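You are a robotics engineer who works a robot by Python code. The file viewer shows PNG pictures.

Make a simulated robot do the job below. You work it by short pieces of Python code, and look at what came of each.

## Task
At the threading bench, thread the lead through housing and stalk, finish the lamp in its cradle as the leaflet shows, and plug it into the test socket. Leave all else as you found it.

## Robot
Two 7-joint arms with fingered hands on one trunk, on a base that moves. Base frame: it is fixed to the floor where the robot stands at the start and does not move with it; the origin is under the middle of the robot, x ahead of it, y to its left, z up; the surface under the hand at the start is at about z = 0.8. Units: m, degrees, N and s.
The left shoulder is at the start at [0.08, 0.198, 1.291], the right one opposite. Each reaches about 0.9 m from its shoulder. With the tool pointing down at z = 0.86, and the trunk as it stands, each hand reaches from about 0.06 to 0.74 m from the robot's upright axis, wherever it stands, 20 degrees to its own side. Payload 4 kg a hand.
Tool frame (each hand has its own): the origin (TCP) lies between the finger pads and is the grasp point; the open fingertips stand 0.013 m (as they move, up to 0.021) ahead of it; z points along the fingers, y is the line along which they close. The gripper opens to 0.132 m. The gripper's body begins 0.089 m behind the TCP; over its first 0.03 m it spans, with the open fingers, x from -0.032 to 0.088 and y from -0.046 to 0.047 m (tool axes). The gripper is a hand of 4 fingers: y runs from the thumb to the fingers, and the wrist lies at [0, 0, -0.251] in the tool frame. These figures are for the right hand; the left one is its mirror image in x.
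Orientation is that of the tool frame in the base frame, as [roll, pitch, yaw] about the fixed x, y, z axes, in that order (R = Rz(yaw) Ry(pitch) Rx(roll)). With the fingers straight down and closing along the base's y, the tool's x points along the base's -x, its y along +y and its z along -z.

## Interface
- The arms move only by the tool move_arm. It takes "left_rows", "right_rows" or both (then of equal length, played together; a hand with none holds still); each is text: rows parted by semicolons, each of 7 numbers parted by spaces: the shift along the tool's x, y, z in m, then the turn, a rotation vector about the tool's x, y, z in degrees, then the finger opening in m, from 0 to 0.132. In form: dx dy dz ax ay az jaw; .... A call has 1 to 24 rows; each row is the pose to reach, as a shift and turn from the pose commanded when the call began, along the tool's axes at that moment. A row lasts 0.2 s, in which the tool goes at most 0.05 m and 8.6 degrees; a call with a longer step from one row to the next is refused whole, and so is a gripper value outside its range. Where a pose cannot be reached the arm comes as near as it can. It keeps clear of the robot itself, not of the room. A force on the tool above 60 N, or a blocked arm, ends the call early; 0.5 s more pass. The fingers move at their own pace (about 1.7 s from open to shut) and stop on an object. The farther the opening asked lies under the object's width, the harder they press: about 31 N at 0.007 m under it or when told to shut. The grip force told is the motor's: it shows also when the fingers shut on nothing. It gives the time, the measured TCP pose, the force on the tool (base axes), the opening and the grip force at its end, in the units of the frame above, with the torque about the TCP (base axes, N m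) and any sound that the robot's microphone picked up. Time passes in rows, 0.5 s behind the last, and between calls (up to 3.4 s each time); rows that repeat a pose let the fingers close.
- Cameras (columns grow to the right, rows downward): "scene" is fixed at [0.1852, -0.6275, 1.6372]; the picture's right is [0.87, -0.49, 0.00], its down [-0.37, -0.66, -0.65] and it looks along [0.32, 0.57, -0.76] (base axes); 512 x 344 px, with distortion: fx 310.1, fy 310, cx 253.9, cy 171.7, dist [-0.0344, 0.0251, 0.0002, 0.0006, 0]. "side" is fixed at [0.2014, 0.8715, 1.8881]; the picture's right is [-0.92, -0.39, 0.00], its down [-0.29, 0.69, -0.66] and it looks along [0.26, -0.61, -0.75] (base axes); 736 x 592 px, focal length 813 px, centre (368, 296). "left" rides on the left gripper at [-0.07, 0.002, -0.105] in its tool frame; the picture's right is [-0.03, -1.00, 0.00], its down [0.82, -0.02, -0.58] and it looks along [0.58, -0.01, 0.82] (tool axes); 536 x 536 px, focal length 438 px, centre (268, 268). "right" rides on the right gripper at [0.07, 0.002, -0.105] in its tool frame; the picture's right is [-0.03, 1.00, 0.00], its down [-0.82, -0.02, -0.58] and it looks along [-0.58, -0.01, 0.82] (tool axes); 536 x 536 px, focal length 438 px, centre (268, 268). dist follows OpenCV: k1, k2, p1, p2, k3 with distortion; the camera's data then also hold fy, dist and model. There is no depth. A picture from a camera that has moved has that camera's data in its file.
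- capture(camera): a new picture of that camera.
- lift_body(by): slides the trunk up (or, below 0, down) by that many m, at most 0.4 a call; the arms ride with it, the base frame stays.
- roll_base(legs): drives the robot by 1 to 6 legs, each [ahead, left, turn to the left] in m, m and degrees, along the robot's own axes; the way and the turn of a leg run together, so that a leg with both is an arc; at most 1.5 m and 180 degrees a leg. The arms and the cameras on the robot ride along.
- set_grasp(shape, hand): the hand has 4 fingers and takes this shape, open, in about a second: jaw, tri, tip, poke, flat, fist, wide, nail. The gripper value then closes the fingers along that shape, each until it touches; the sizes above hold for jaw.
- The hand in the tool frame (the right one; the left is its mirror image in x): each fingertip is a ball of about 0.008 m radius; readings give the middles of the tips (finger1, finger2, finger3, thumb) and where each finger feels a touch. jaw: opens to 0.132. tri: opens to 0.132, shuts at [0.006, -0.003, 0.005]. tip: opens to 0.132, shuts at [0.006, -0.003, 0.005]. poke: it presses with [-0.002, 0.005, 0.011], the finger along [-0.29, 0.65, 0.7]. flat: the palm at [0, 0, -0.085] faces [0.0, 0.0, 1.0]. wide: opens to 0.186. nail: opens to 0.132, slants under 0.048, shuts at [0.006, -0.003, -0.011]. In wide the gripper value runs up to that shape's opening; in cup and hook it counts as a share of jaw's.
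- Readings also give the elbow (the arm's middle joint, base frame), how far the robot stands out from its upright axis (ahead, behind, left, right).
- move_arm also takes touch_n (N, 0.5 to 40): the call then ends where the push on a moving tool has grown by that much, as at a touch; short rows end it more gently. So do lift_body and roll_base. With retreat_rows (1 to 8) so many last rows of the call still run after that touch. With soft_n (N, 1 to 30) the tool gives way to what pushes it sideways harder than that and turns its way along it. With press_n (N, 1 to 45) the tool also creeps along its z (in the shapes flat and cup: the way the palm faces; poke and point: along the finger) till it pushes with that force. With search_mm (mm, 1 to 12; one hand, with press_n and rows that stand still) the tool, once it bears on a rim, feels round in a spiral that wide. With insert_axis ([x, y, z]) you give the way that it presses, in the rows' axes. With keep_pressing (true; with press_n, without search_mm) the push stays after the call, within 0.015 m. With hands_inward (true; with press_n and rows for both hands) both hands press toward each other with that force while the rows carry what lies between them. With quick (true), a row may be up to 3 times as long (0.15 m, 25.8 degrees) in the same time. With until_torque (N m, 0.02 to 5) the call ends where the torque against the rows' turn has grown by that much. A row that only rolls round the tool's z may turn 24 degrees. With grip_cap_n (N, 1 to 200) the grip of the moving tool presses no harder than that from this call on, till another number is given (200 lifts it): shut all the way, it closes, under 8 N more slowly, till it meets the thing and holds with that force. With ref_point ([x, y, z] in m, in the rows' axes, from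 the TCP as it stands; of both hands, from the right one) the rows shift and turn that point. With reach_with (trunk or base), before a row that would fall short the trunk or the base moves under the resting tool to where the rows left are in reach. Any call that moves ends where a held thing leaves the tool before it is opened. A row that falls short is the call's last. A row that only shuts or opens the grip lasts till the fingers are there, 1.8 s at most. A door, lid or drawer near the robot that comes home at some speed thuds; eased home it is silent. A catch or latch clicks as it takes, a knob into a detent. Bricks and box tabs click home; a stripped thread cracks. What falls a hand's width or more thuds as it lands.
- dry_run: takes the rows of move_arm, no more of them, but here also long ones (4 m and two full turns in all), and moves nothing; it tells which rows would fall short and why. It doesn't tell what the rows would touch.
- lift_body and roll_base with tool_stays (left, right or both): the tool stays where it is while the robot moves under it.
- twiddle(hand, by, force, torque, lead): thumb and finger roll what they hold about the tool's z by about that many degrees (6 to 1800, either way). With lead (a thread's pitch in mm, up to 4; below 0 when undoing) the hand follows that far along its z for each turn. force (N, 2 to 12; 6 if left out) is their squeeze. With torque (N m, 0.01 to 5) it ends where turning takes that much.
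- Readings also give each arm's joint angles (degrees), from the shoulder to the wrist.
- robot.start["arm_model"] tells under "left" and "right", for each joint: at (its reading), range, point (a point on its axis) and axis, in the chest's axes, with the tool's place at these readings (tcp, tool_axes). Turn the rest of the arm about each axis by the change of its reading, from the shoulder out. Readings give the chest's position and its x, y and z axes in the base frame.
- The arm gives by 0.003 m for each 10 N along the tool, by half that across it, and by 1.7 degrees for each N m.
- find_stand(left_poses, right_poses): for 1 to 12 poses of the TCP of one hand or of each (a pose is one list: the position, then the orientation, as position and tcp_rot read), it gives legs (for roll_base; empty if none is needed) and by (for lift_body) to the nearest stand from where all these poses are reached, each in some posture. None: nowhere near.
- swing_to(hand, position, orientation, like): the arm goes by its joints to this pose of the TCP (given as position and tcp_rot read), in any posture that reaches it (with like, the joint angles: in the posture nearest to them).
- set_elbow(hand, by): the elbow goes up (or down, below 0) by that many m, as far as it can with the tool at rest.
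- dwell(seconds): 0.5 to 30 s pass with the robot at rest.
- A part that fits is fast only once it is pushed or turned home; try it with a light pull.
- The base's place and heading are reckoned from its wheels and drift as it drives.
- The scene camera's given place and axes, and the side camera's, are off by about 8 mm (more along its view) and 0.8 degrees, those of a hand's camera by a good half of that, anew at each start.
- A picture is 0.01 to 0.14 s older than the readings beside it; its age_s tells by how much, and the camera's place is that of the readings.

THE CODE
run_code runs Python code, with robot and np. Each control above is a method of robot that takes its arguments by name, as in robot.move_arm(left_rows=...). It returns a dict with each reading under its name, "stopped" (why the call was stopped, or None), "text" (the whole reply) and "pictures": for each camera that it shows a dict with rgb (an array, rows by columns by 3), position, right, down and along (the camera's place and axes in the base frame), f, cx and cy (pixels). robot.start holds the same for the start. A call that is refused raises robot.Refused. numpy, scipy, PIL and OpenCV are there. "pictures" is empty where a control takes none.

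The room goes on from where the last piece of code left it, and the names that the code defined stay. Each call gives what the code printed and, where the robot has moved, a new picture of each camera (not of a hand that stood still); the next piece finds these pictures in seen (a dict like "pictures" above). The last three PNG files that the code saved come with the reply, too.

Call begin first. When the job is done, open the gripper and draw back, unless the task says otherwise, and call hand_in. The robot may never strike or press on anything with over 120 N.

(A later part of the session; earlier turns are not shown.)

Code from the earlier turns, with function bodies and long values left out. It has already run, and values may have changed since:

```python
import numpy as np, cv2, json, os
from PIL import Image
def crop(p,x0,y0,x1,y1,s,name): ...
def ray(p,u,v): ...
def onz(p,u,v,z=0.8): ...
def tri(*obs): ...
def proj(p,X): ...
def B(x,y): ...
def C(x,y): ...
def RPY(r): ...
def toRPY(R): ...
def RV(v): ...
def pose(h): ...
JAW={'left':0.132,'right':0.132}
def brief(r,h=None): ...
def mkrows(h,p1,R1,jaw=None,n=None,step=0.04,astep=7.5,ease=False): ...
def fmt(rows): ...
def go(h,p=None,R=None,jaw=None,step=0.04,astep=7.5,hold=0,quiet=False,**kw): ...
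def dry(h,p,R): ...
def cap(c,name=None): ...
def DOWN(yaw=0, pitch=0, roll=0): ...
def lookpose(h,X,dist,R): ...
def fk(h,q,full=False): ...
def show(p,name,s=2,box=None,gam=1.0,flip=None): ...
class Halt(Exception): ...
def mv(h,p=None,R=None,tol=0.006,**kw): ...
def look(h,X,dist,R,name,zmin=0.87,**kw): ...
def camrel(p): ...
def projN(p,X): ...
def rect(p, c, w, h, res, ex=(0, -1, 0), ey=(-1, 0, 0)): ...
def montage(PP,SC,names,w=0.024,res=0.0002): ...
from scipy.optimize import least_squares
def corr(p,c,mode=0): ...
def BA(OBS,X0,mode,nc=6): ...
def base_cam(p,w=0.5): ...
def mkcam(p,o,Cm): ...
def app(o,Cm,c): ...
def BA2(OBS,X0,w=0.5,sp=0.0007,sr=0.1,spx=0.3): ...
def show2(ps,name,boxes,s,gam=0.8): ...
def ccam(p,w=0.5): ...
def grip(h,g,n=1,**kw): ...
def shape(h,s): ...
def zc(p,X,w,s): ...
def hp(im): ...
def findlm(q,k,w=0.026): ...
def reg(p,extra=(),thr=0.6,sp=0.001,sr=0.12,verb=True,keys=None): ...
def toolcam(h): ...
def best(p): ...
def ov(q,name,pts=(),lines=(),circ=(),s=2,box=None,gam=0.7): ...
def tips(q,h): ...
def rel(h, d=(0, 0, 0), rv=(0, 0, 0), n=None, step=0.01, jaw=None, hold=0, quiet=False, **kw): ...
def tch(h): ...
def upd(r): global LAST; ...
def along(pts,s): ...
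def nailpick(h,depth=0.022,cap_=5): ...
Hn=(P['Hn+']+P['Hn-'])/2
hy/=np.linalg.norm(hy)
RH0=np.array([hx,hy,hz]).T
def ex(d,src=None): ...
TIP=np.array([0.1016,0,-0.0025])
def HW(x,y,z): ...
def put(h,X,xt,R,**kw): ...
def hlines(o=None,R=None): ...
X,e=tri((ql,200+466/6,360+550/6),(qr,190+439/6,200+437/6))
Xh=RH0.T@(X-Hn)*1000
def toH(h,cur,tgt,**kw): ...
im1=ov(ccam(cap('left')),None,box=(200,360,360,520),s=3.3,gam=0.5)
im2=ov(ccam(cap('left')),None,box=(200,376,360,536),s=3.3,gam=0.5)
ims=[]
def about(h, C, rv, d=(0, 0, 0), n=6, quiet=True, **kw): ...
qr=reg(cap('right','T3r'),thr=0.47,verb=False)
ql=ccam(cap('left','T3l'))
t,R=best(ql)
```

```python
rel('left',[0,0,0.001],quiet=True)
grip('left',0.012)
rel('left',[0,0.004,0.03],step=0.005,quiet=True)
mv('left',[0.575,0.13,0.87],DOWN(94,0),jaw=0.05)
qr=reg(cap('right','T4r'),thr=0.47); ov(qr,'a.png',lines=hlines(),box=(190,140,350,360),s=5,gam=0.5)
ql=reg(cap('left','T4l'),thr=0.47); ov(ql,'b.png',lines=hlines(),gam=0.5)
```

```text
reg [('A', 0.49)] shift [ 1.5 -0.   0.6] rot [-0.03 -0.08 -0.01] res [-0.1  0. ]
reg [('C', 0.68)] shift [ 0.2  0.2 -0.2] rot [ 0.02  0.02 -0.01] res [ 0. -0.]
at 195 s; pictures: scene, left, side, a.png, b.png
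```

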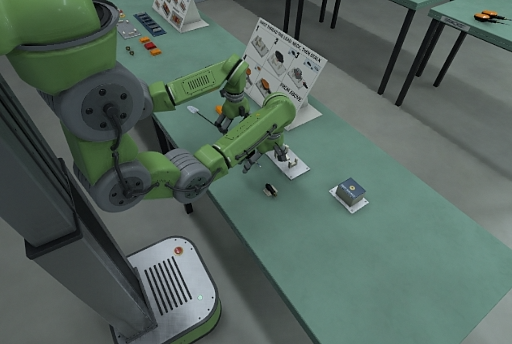

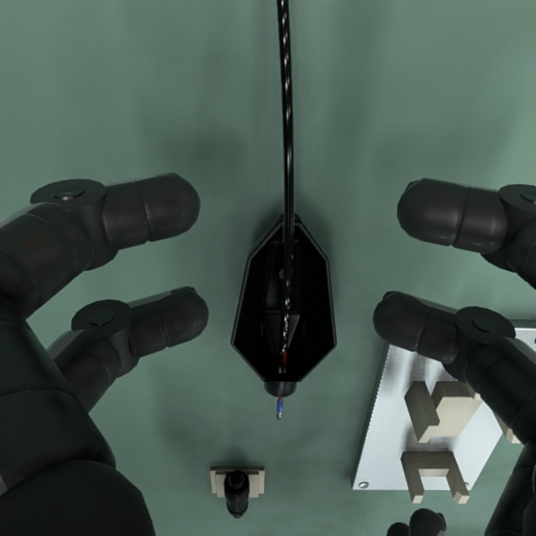

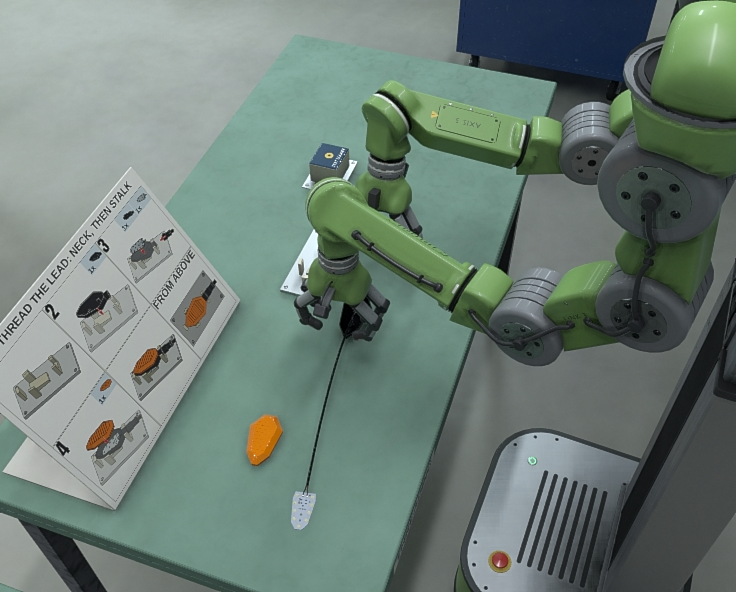

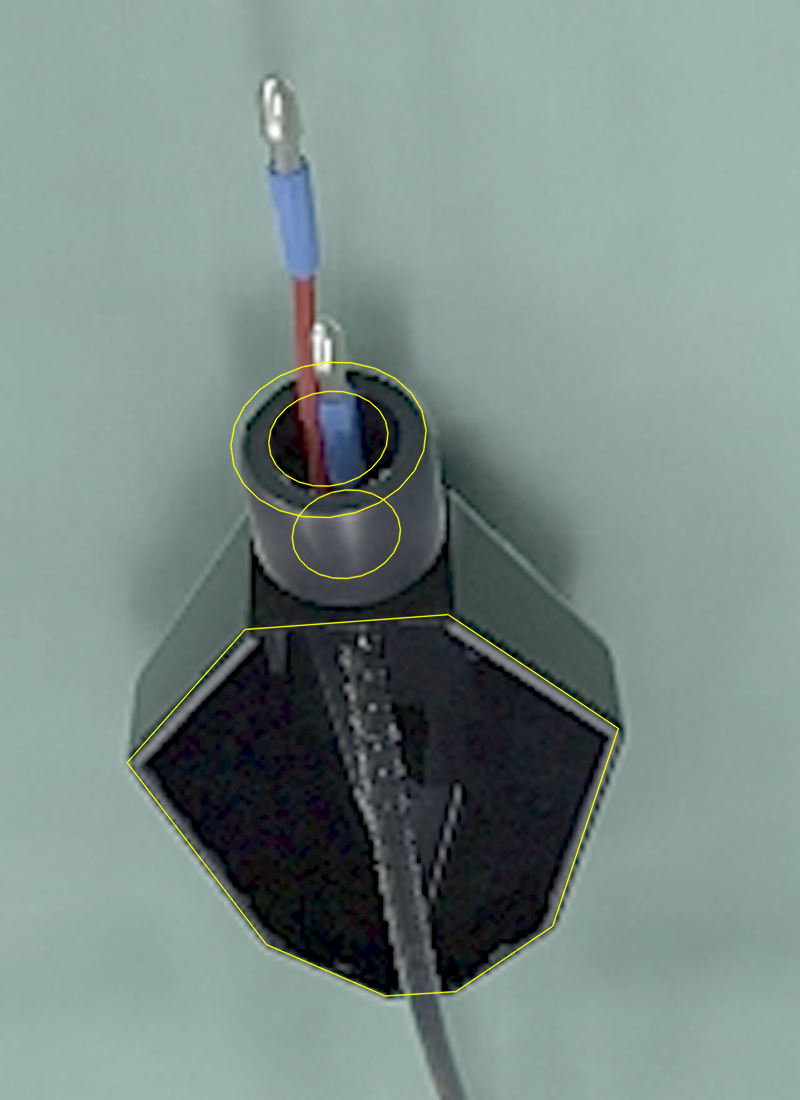

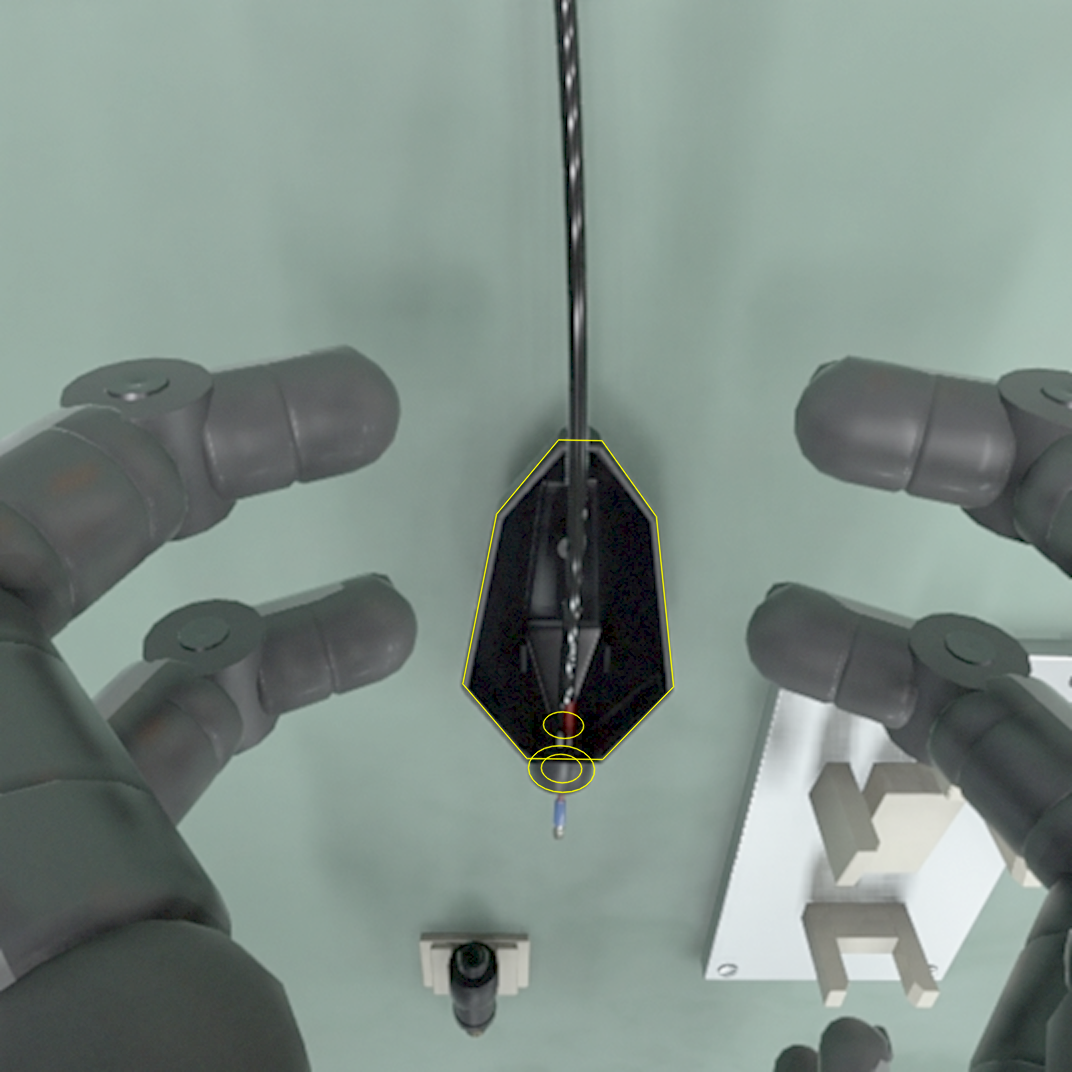

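```python
X1,e=tri((ql,558/2,836/2),(qr,190+275/5,140+77/5)); print(X1,e,RH0.T@(X1-Hn)*1000)
X2,e=tri((ql,560/2,797/2),(qr,190+303/5,140+277/5)); print(X2,e,RH0.T@(X2-Hn)*1000)
mv('left',[0.57,0.17,0.88],DOWN(94,10))
grip('right',0.022)
Rr=DOWN(94,-3); G=X1+(X2-X1)/np.linalg.norm(X2-X1)*0.017
FP=np.array([-0.018,0,0.0045])
put('right',G+[0,-0.002,0.03],FP,Rr,step=0.015)
put('right',G+[0,0,0.002],FP,Rr,step=0.006)
qr=reg(cap('right'),thr=0.47); ql=reg(cap('left'),thr=0.47)
t,R=best(qr); print(t+R@FP-G)
ov(qr,'a.png',pts=[G],circ=[(x,0.008) for x in tips(qr,'right')],gam=0.6); ov(ql,'b.png',pts=[G],box=(200,290,360,450),s=6,gam=0.6)
```

```text
[ 0.5899 -0.0247  0.8168] [0.2, 0.2] [ 48.9551   0.2756 -20.4447]
[ 0.5885 -0.0049  0.8181] [0.0, 0.0] [ 29.4599   0.2939 -16.6691]
no landmarks
reg [('D', 0.54)] shift [ 0.2 -0.2  0.6] rot [-0.07  0.03  0.01] res [0.  0.1]
[ 0.0003  0.0012 -0.0004]
at 201 s; pictures: scene, right, left, side, a.png, b.png
```

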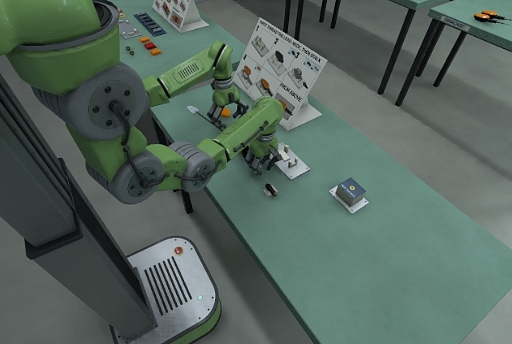

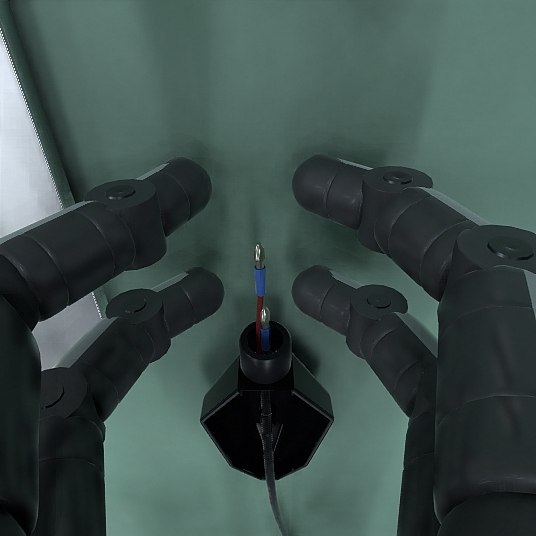

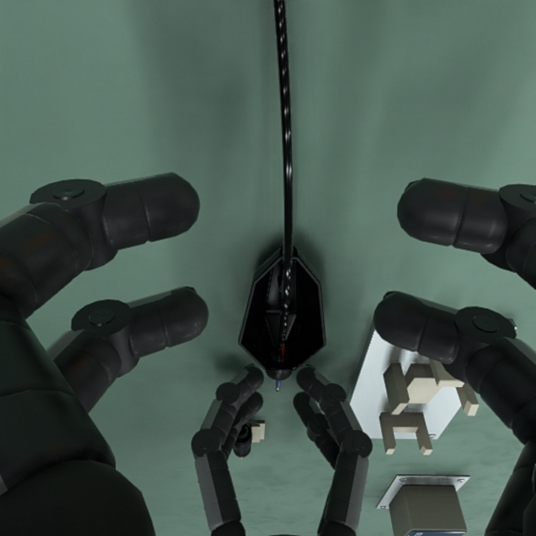

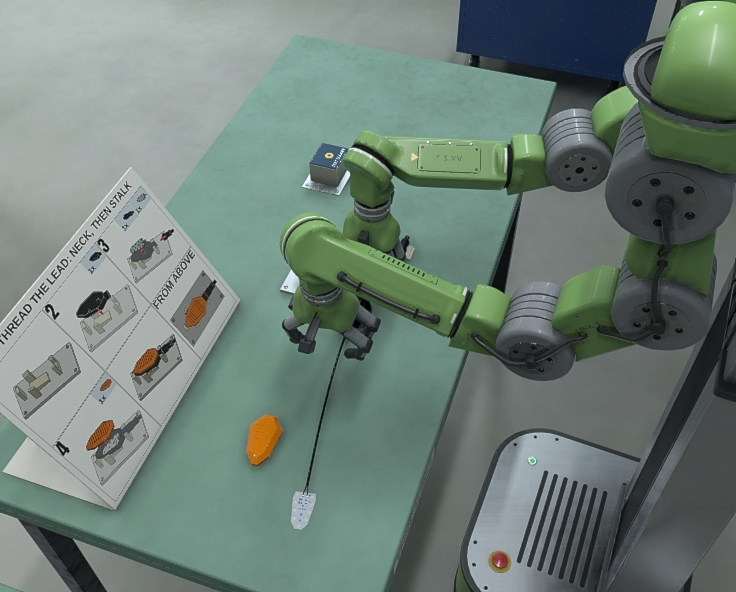

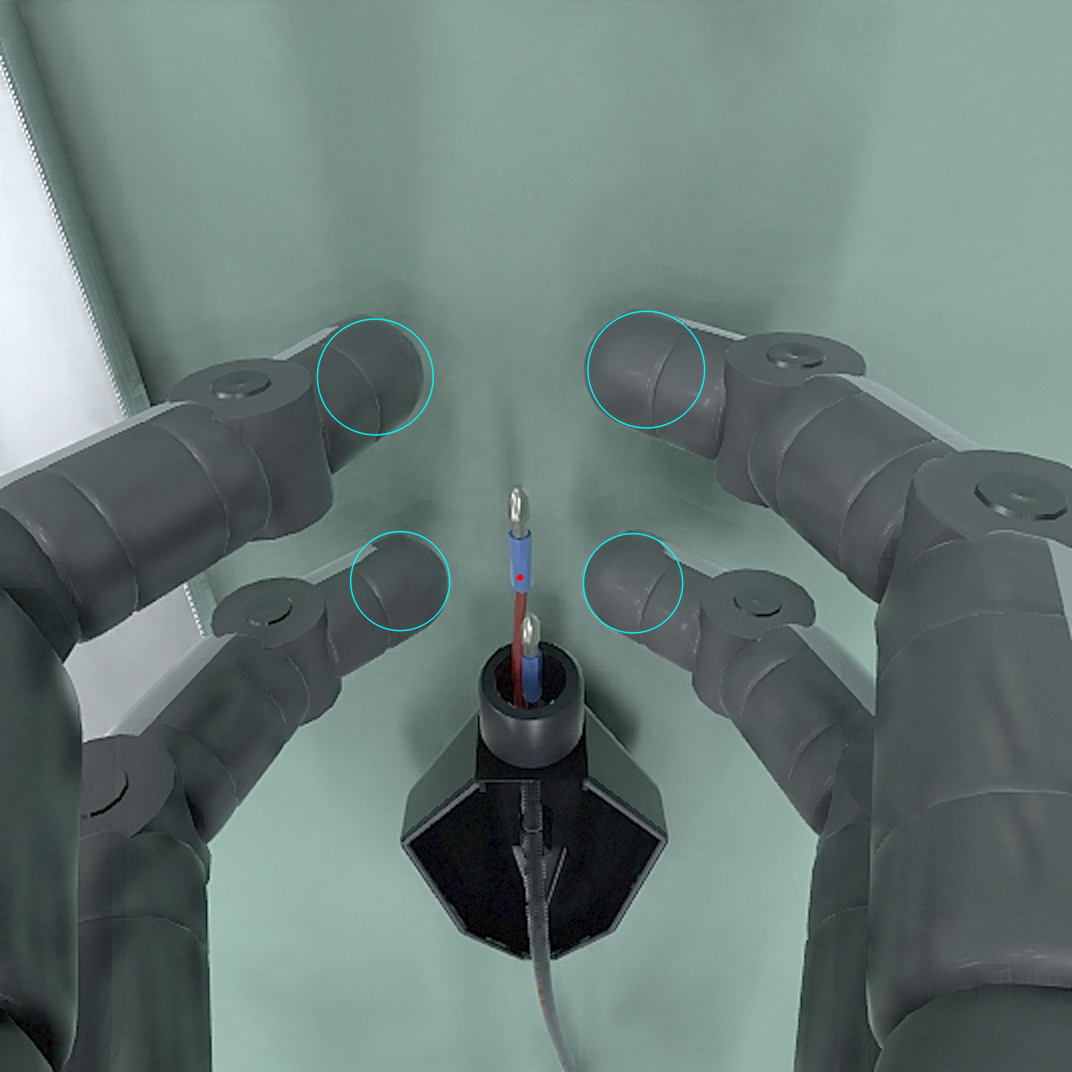

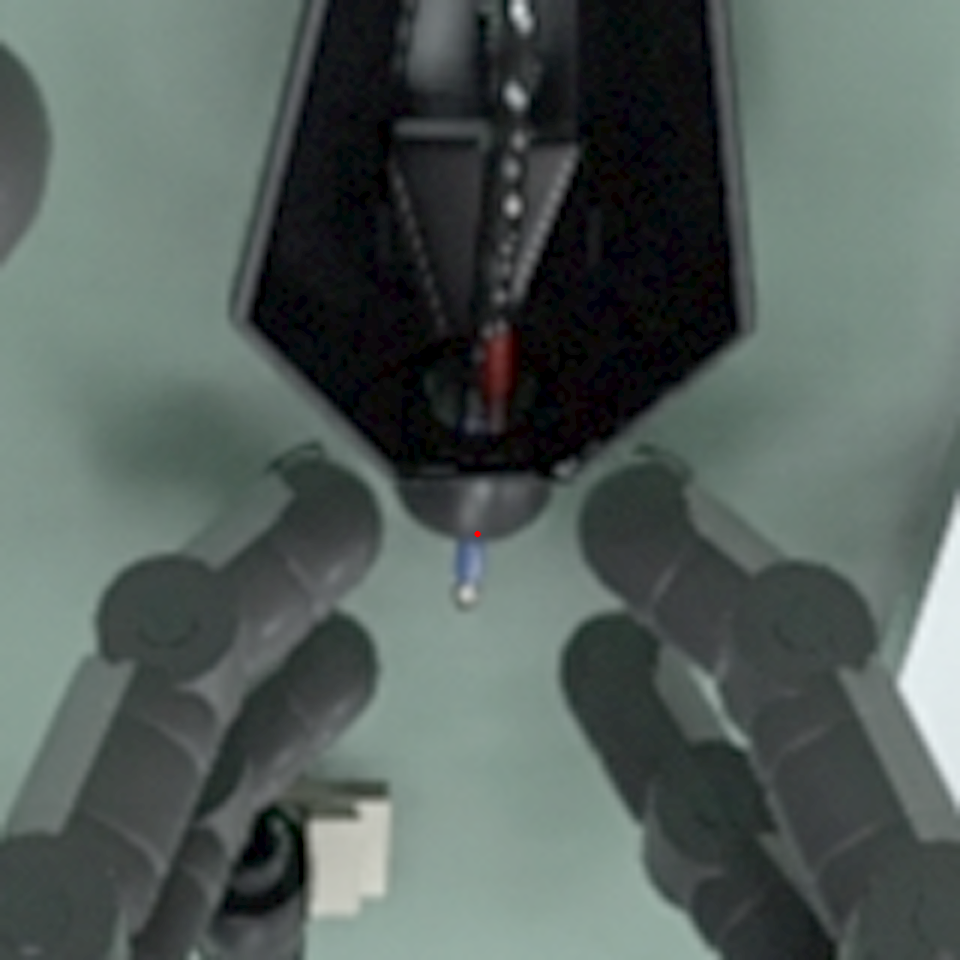

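```python
r=grip('right',0.0,n=3,grip_cap_n=6); brief(r,'right'); tch('right')
im1=ov(ccam(cap('right')),None,box=(150,130,370,500),s=2.4,gam=0.55)
dirp=(X1-X2)/np.linalg.norm(X1-X2); dirp[2]=-0.03
r=rel('right',dirp*0.035,step=0.003); tch('right')
qr=reg(cap('right'),thr=0.47); im2=ov(qr,None,lines=hlines(),box=(150,130,370,500),s=2.4,gam=0.55)
Image.fromarray(np.hstack([im1,im2])).save('a.png')
ql=reg(cap('left'),thr=0.47); ov(ql,'b.png',lines=hlines(),box=(200,220,360,450),s=4,gam=0.6)
```

```text
right p [0.5897, -0.0243, 0.822] r [179.9, 3.1, -86.0] F [-0.2, 0.8, 0.1] T [-0.03, -0.01, -0.03] gap 0.0002 gf 5.8 j [-20.7, 0.5, 37.9, 53.7, 146.9, 111.1, -19.0]
  t 202.9 stopped None {'left_mean force': [0.0, 0.12, 0.18], 'right_mean force': [-0.28, 0.08, 0.04], 'right_touch': [None, [-0.0187, 0.0032, 0.0063], [-0.0178, -0.0009, 0.0061], None], "right joints allow a turn about the tool's z of": [190.0, -160.0], 'stops so far': 2}
  tips [[0.0183, 0.0048, 0.0047], [-0.018, 0.0086, 0.0062], [-0.0183, -0.0065, 0.0062], [0.0188, -0.0069, 0.0053]] touch [None, [-0.0187, 0.0032, 0.0063], [-0.0178, -0.0009, 0.0061], None]
right p [0.5923, -0.0597, 0.8206] r [179.9, 3.2, -85.9] F [0.2, -0.6, -0.5] T [0.01, 0.0, 0.02] gap 0.0002 gf 6.1 j [-16.2, -1.8, 39.2, 55.0, 146.6, 111.8, -23.8]
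  t 205.8 stopped None {'right_touch': [None, [-0.0185, 0.0029, 0.005], [-0.0175, -0.0006, 0.0057], None], "right joints allow a turn about the tool's z of": [200.0, -150.0], 'stops so far': 2}
  tips [[0.0183, 0.0048, 0.0047], [-0.0176, 0.0094, 0.0059], [-0.0183, -0.0065, 0.0062], [0.0179, -0.0068, 0.0047]] touch [None, [-0.0185, 0.0029, 0.005], [-0.0175, -0.0006, 0.0057], None]
no landmarks
reg [('C', 0.57), ('D', 0.52)] shift [ 0.6 -0.4  0.5] rot [-0.07  0.04  0.01] res [ 0.4 -0.  -0.3  0.1]
at 206 s; pictures: scene, right, side, a.png, b.png
```

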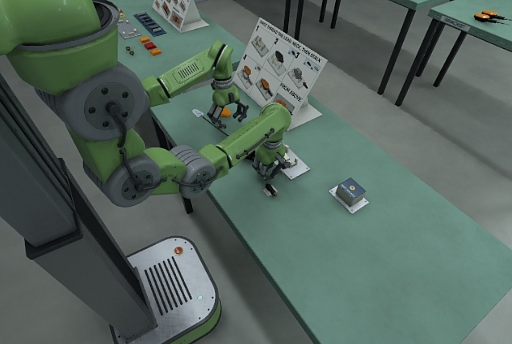

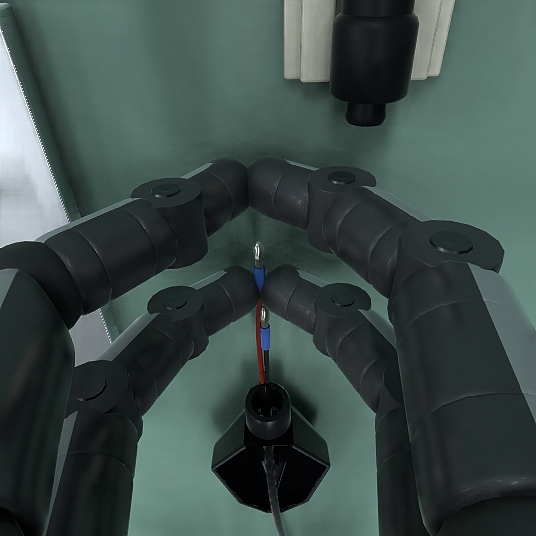

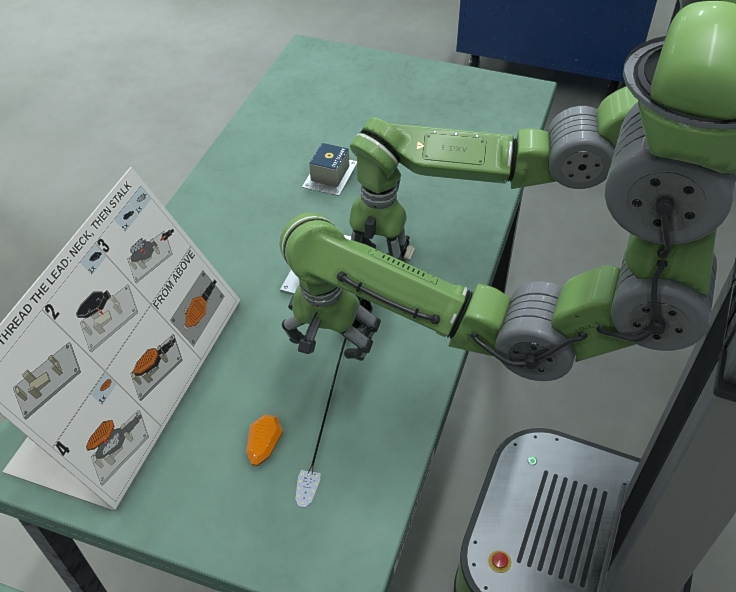

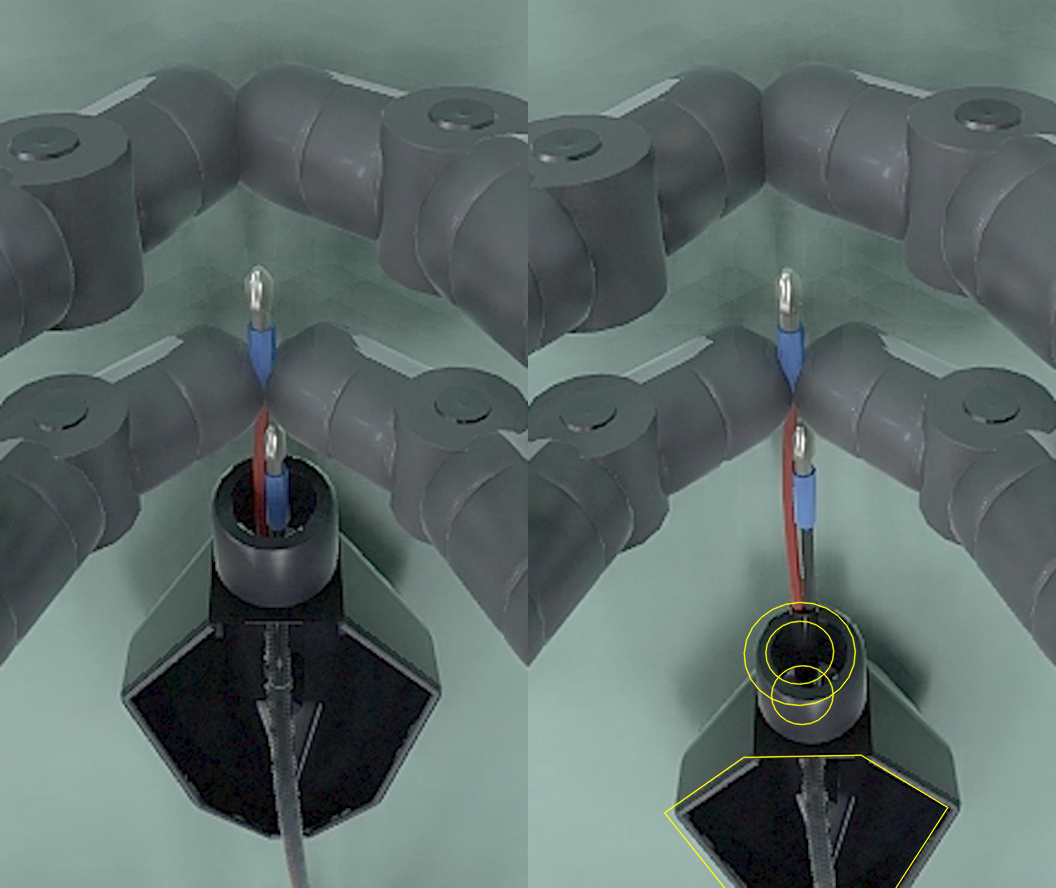

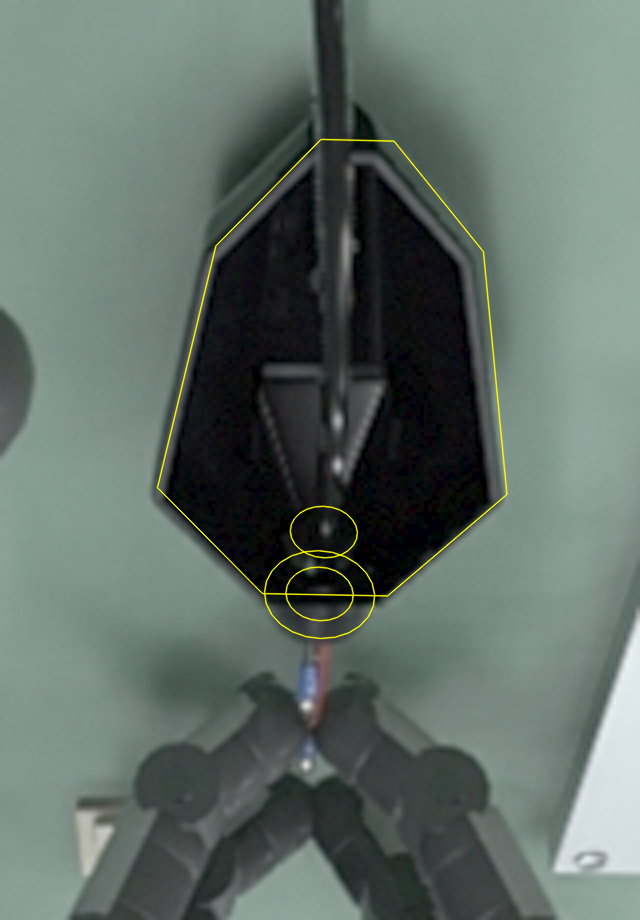

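```python
HM={'Hw+':[-23.3,25.4,0],'Hw-':[-23.3,-25.4,0],'Hn+':[0,9.6,0],'Hn-':[0,-9.6,0],'Hm+':[-69.1,17.3,0],'Hm-':[-69.1,-17.3,0],'Ht+':[-86.5,4.5,0],'Ht-':[-86.5,-4.5,0],'boss':[-55.1,0,-13],'neck':[13.6,0,-11.0],'rib+':[-23,10.7,-12.3],'rib-':[-23,-10.7,-12.3]}
HM={k:np.array(v)/1000 for k,v in HM.items()}
def fitpose(M,obs,o0,R0,sig=(.01,.01,.01,10,10,10)):
    # obs: (camera, key, uv); shift and turn in base axes
    def res(x):
        o=o0+x[:3];R=RV(x[3:])@R0
        return np.concatenate([(proj(q,o+R@M[k])-np.array(uv))/0.5 for q,k,uv in obs]+[x/np.array(sig)])
    s=least_squares(res,np.zeros(6),x_scale='jac'); o=o0+s.x[:3];R=RV(s.x[3:])@R0
    print('fit',o,toRPY(R).round(2),'res',(s.fun[:-6]*0.5).round(1)); return o,R
def px(q,d,box=(0,0),s=2): return [(q,k,np.array(v)/s+np.array(box[:2])) for k,v in d.items()]
Hn,RH0=fitpose(HM,px(ql,{'Hw-':(153,496),'Hw+':(504,503),'Hm-':(208,258),'Hm+':(470,260),'Ht+':(377,153),'Hn+':(382,602)},(200,220),4),Hn,RH0,sig=(.01,.01,.0003,.3,.3,10))
# left tool in the housing frame: x along the housing, fingers into the rim plane
GHR=np.diag([1.,-1,-1]); GHp=np.array([-0.028,0,-0.0035+0.005])
shape('left','jaw'); grip('left',0.066)
mv('left',Hn+RH0@(GHp+[0,0,0.03]),RH0@GHR,step=0.015)
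mv('left',Hn+RH0@GHp,RH0@GHR,step=0.006)
ql=reg(cap('left'),thr=0.47); qr=reg(cap('right'),thr=0.47); print([(RH0.T@(x-Hn)*1000).round(1) for x in tips(ql,'left')])
ov(ql,'a.png',lines=hlines(),gam=0.6); show(qr,'b.png',box=(150,336,390,536),s=4,gam=0.55)
```

```text
fit [0.5857 0.0242 0.8309] [  0.34  -7.19 -84.98] res [ 0.   0.3 -0.8 -0.5 -0.7 -0.1  0.3  0.3  0.6 -0.1  0.6  0.2]
reg [('C', 0.53)] shift [ 0.9  0.5 -0.3] rot [ 0.03  0.06 -0.03] res [ 0.1 -0. ]
no landmarks
[array([-46.3, -40.4,  -6.3]), array([-10.1, -39.9,  -5.6]), array([-11. ,  42.9,  -5.5]), array([-47.2,  41.3,  -4.2])]
at 213 s; pictures: scene, left, side, a.png, b.png
```

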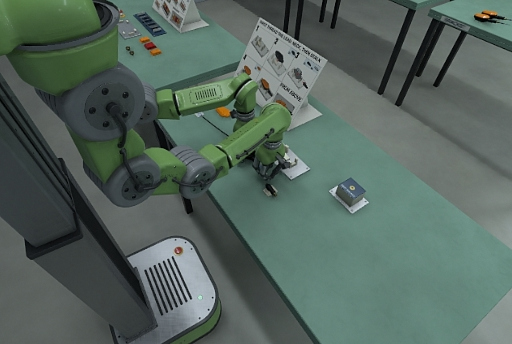

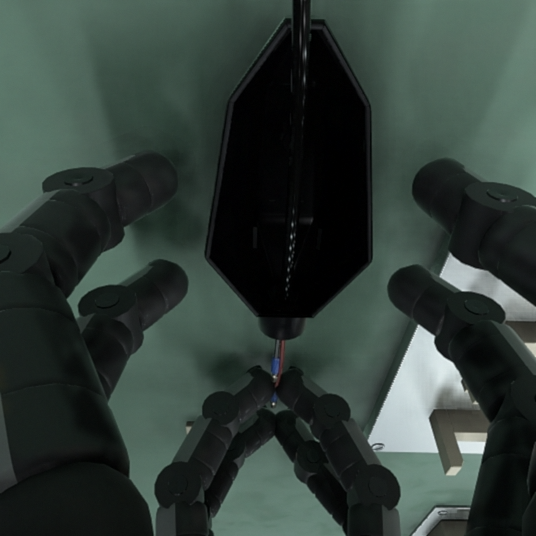

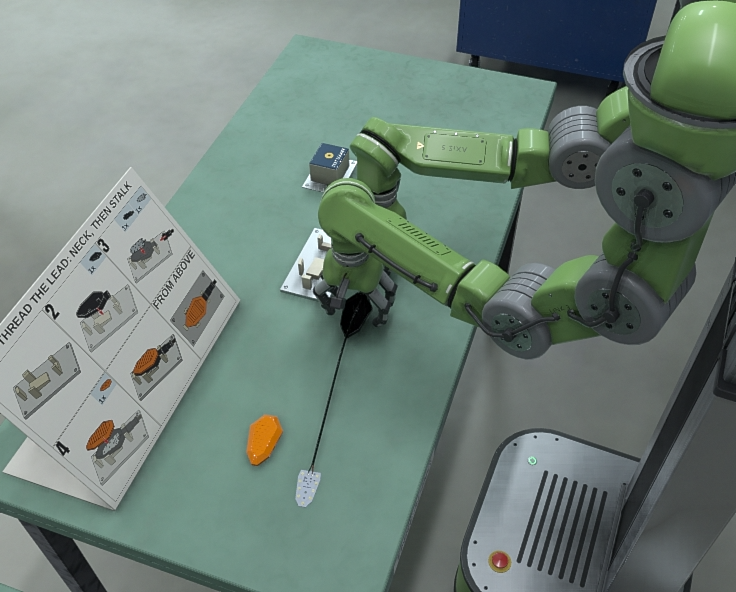

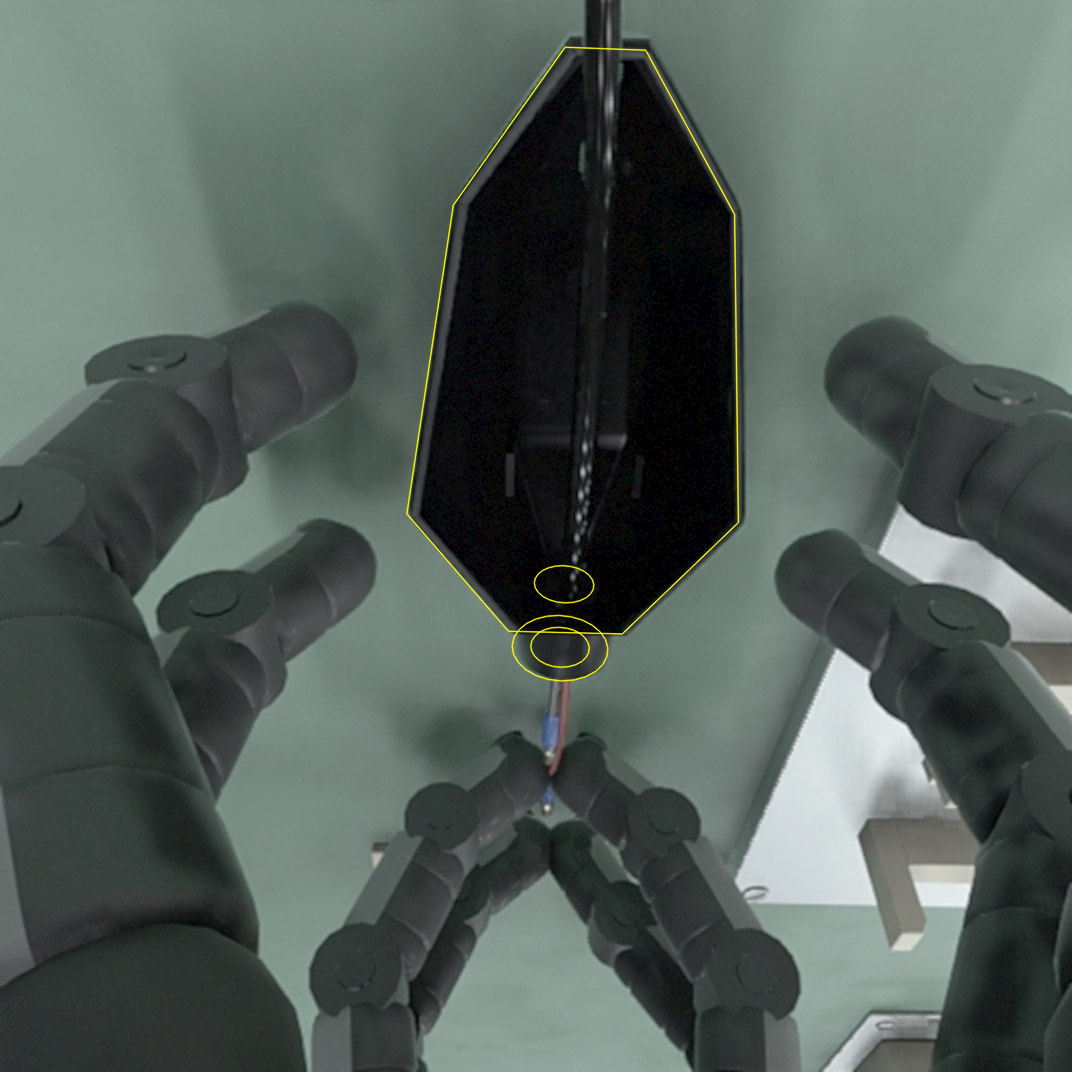

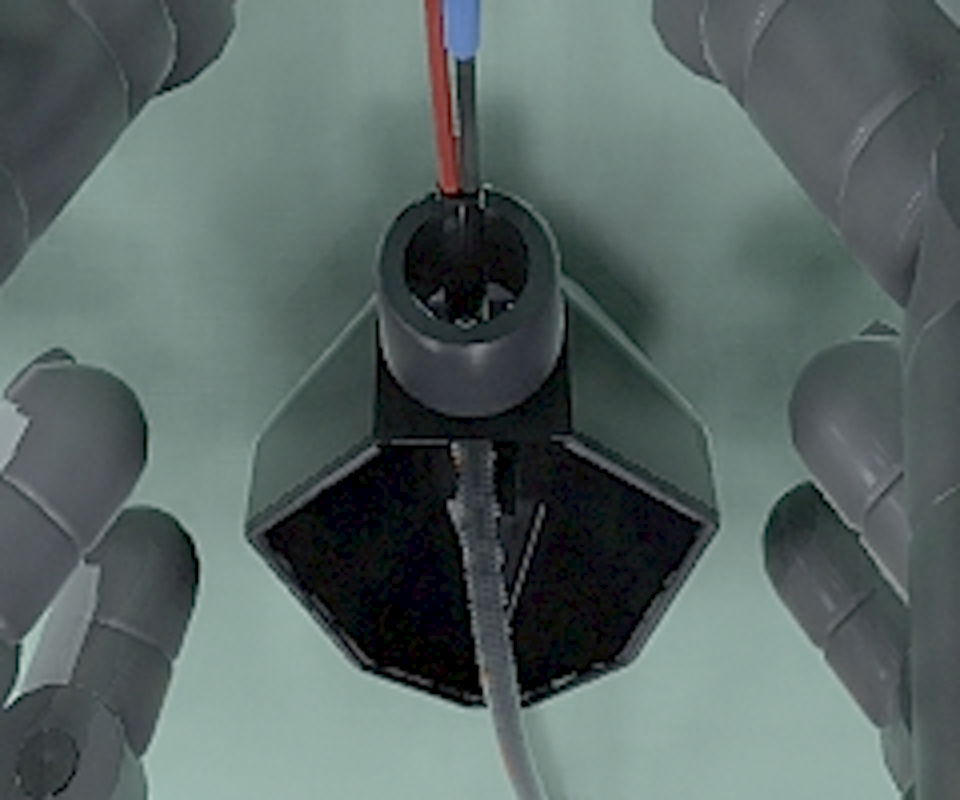

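```python
r=grip('left',0.052,grip_cap_n=6)
r=grip('left',0.0,n=3,grip_cap_n=6); brief(r,'left'); tch('left')
ql=reg(cap('left'),thr=0.47); ov(ql,'a.png',lines=hlines(),gam=0.6)
```

```text
left p [0.5826, 0.0522, 0.8264] r [-179.8, -7.4, -84.9] F [-0.3, 0.6, -0.7] T [-0.02, 0.01, 0.0] gap 0.038 gf 4.3 j [-16.1, -1.3, 30.5, 67.4, 148.7, 114.8, -16.3]
  t 215.2 stopped None {'left_mean force': [-0.11, -0.07, 0.24], 'left_touch': [[-0.0167, 0.0221, 0.0052], [0.0146, 0.0187, 0.0045], [0.0154, -0.0195, 0.0054], [-0.0188, -0.0221, 0.0047]], 'right_mean force': [0.28, 0.17, 0.13], 'right_touch': [None, [-0.018, 0.0037, 0.0054], [-0.0183, -0.0015, 0.0059], None], "left joints allow a turn about the tool's z of": [160.0, -190.0], 'stops so far': 2}
  tips [[-0.0174, 0.0276, 0.0055], [0.0181, 0.0244, 0.005], [0.0181, -0.0238, 0.0046], [-0.0189, -0.0268, 0.0049]] touch [[-0.0167, 0.0221, 0.0052], [0.0146, 0.0187, 0.0045], [0.0154, -0.0195, 0.0054], [-0.0188, -0.0221, 0.0047]]
reg [('C', 0.55)] shift [ 0.6  0.2 -0. ] rot [ 0.01  0.04 -0.02] res [ 0.1 -0. ]
at 215 s; pictures: scene, left, side, a.png
```

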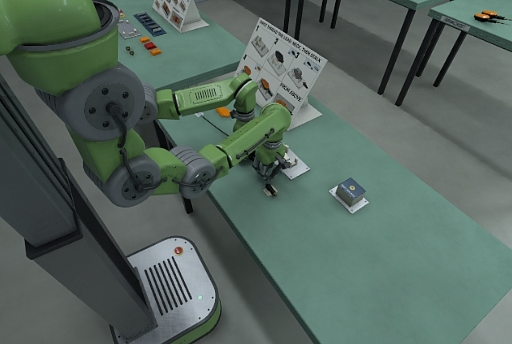

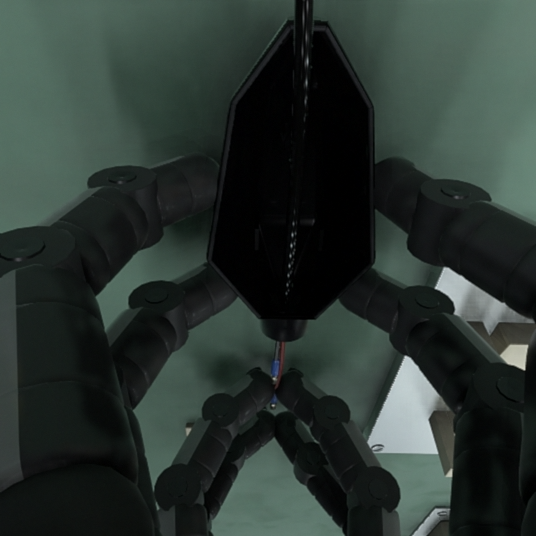

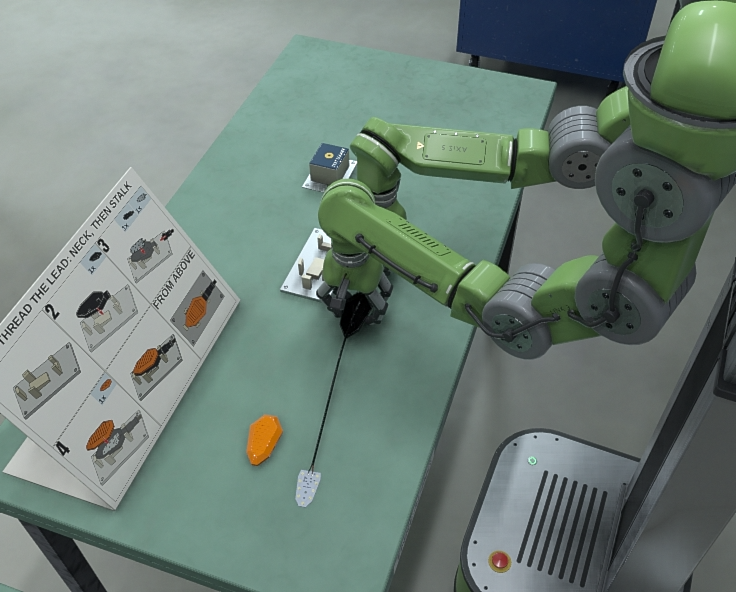

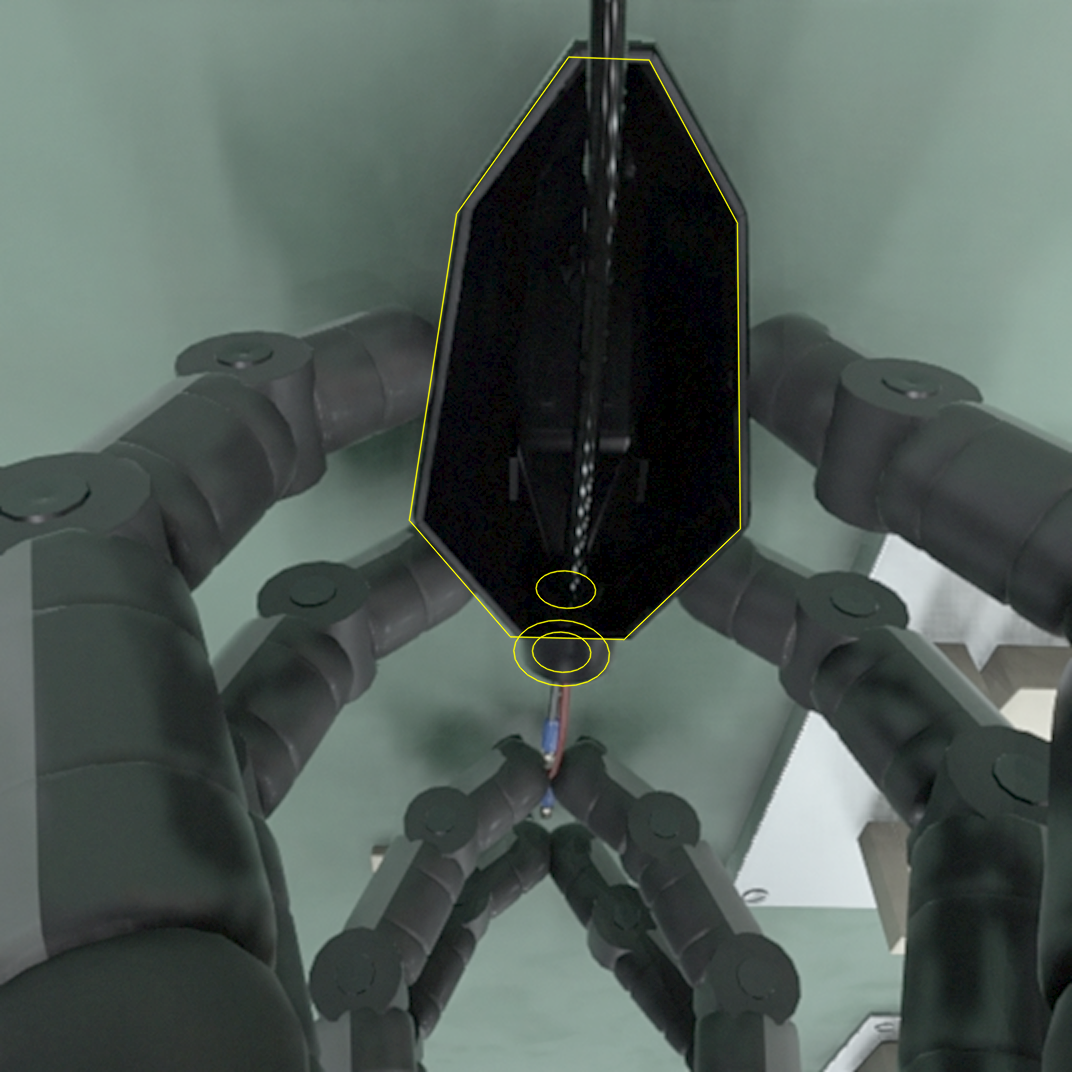

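```python
def both(dl,dr,rl=(0,0,0),rr=(0,0,0),n=None,step=0.005,quiet=True,**kw):
    if n is None: n=int(np.ceil(max(np.linalg.norm(dl)/step,np.linalg.norm(dr)/step,np.linalg.norm(rl)/4,np.linalg.norm(rr)/4,1)))
    a={}
    for h,d,rv in(('left',dl,rl),('right',dr,rr)):
        R0=pose(h)[1]; a[h+'_rows']=fmt([list(R0.T@np.array(d)*i/n)+list(R0.T@np.array(rv)*i/n)+[JAW[h]] for i in range(1,n+1)])
    r=upd(robot.move_arm(**a,**kw))
    if not quiet or r['stopped']: brief(r)
    return r
z0=pose('left')[0][2]
rel('left',[0,0,0.002],quiet=True)
rel('left',[-0.007,0.08,0],step=0.005); tch('right')
xs=lambda y:0.5684-(y+0.0976)*np.tan(np.radians(3.8))
pl_,pr_=pose('left')[0],pose('right')[0]
both([xs(pl_[1])-pl_[0],0,0],[xs(pr_[1])-pr_[0],0.004,0],rl=(0,0,-1.2),step=0.003)
r=rel('left',[0,0,-0.004],step=0.001,touch_n=1.5); print(z0)
show(cap('left'),'a.png',gam=0.6); show(cap('right'),'b.png',gam=0.6)
```

```text
left p [0.5761, 0.1316, 0.8301] r [-179.8, -7.4, -84.9] F [-0.5, 0.3, 0.4] T [0.02, 0.02, 0.02] gap 0.038 gf 3.8 j [-5.3, -6.8, 33.7, 70.7, 147.3, 118.2, -28.8]
  t 219.5 stopped None {'left_touch': [[-0.017, 0.0225, 0.0052], [0.015, 0.0188, 0.005], [0.015, -0.0188, 0.0054], [-0.0182, -0.0224, 0.0056]], 'right_touch': [None, [-0.0178, 0.0034, 0.0054], [-0.0176, -0.001, 0.006], None], "left joints allow a turn about the tool's z of": [150.0, -200.0], 'stops so far': 2}
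  tips [[0.0183, 0.0048, 0.0047], [-0.0176, 0.0094, 0.0059], [-0.0183, -0.0065, 0.0062], [0.0179, -0.0068, 0.0047]] touch [None, [-0.0178, 0.0034, 0.0054], [-0.0176, -0.001, 0.006], None]
left p [0.5526, 0.132, 0.8265] r [-179.9, -7.4, -85.8] F [0.1, 0.1, 0.1] T [-0.01, 0.01, 0.0] gap 0.0375 gf 5.5 j [-5.5, -11.5, 35.0, 74.5, 146.9, 118.9, -29.9]
  t 223.3 stopped stopped in row 4 (left hand): the force on the tool changed by as much as was asked; the commanded pose now lies on the row's line, as far along as the tool got {'left_touch': [[-0.0172, 0.0219, 0.0047], [0.0156, 0.0188, 0.0045], [0.015, -0.0192, 0.0054], [-0.0181, -0.0225, 0.0053]], 'right_touch': [None, [-0.0178, 0.0024, 0.005], [-0.0178, -0.0006, 0.006], None], "left joints allow a turn about the tool's z of": [140.0, -200.0], 'stops so far': 2, 'stopped in row 4 (left hand)': "the force on the tool changed by as much as was asked; the commanded pose now lies on the row's line, as far along as the tool got"}
0.8264
at 223 s; pictures: scene, right, left, side, a.png, b.png
```

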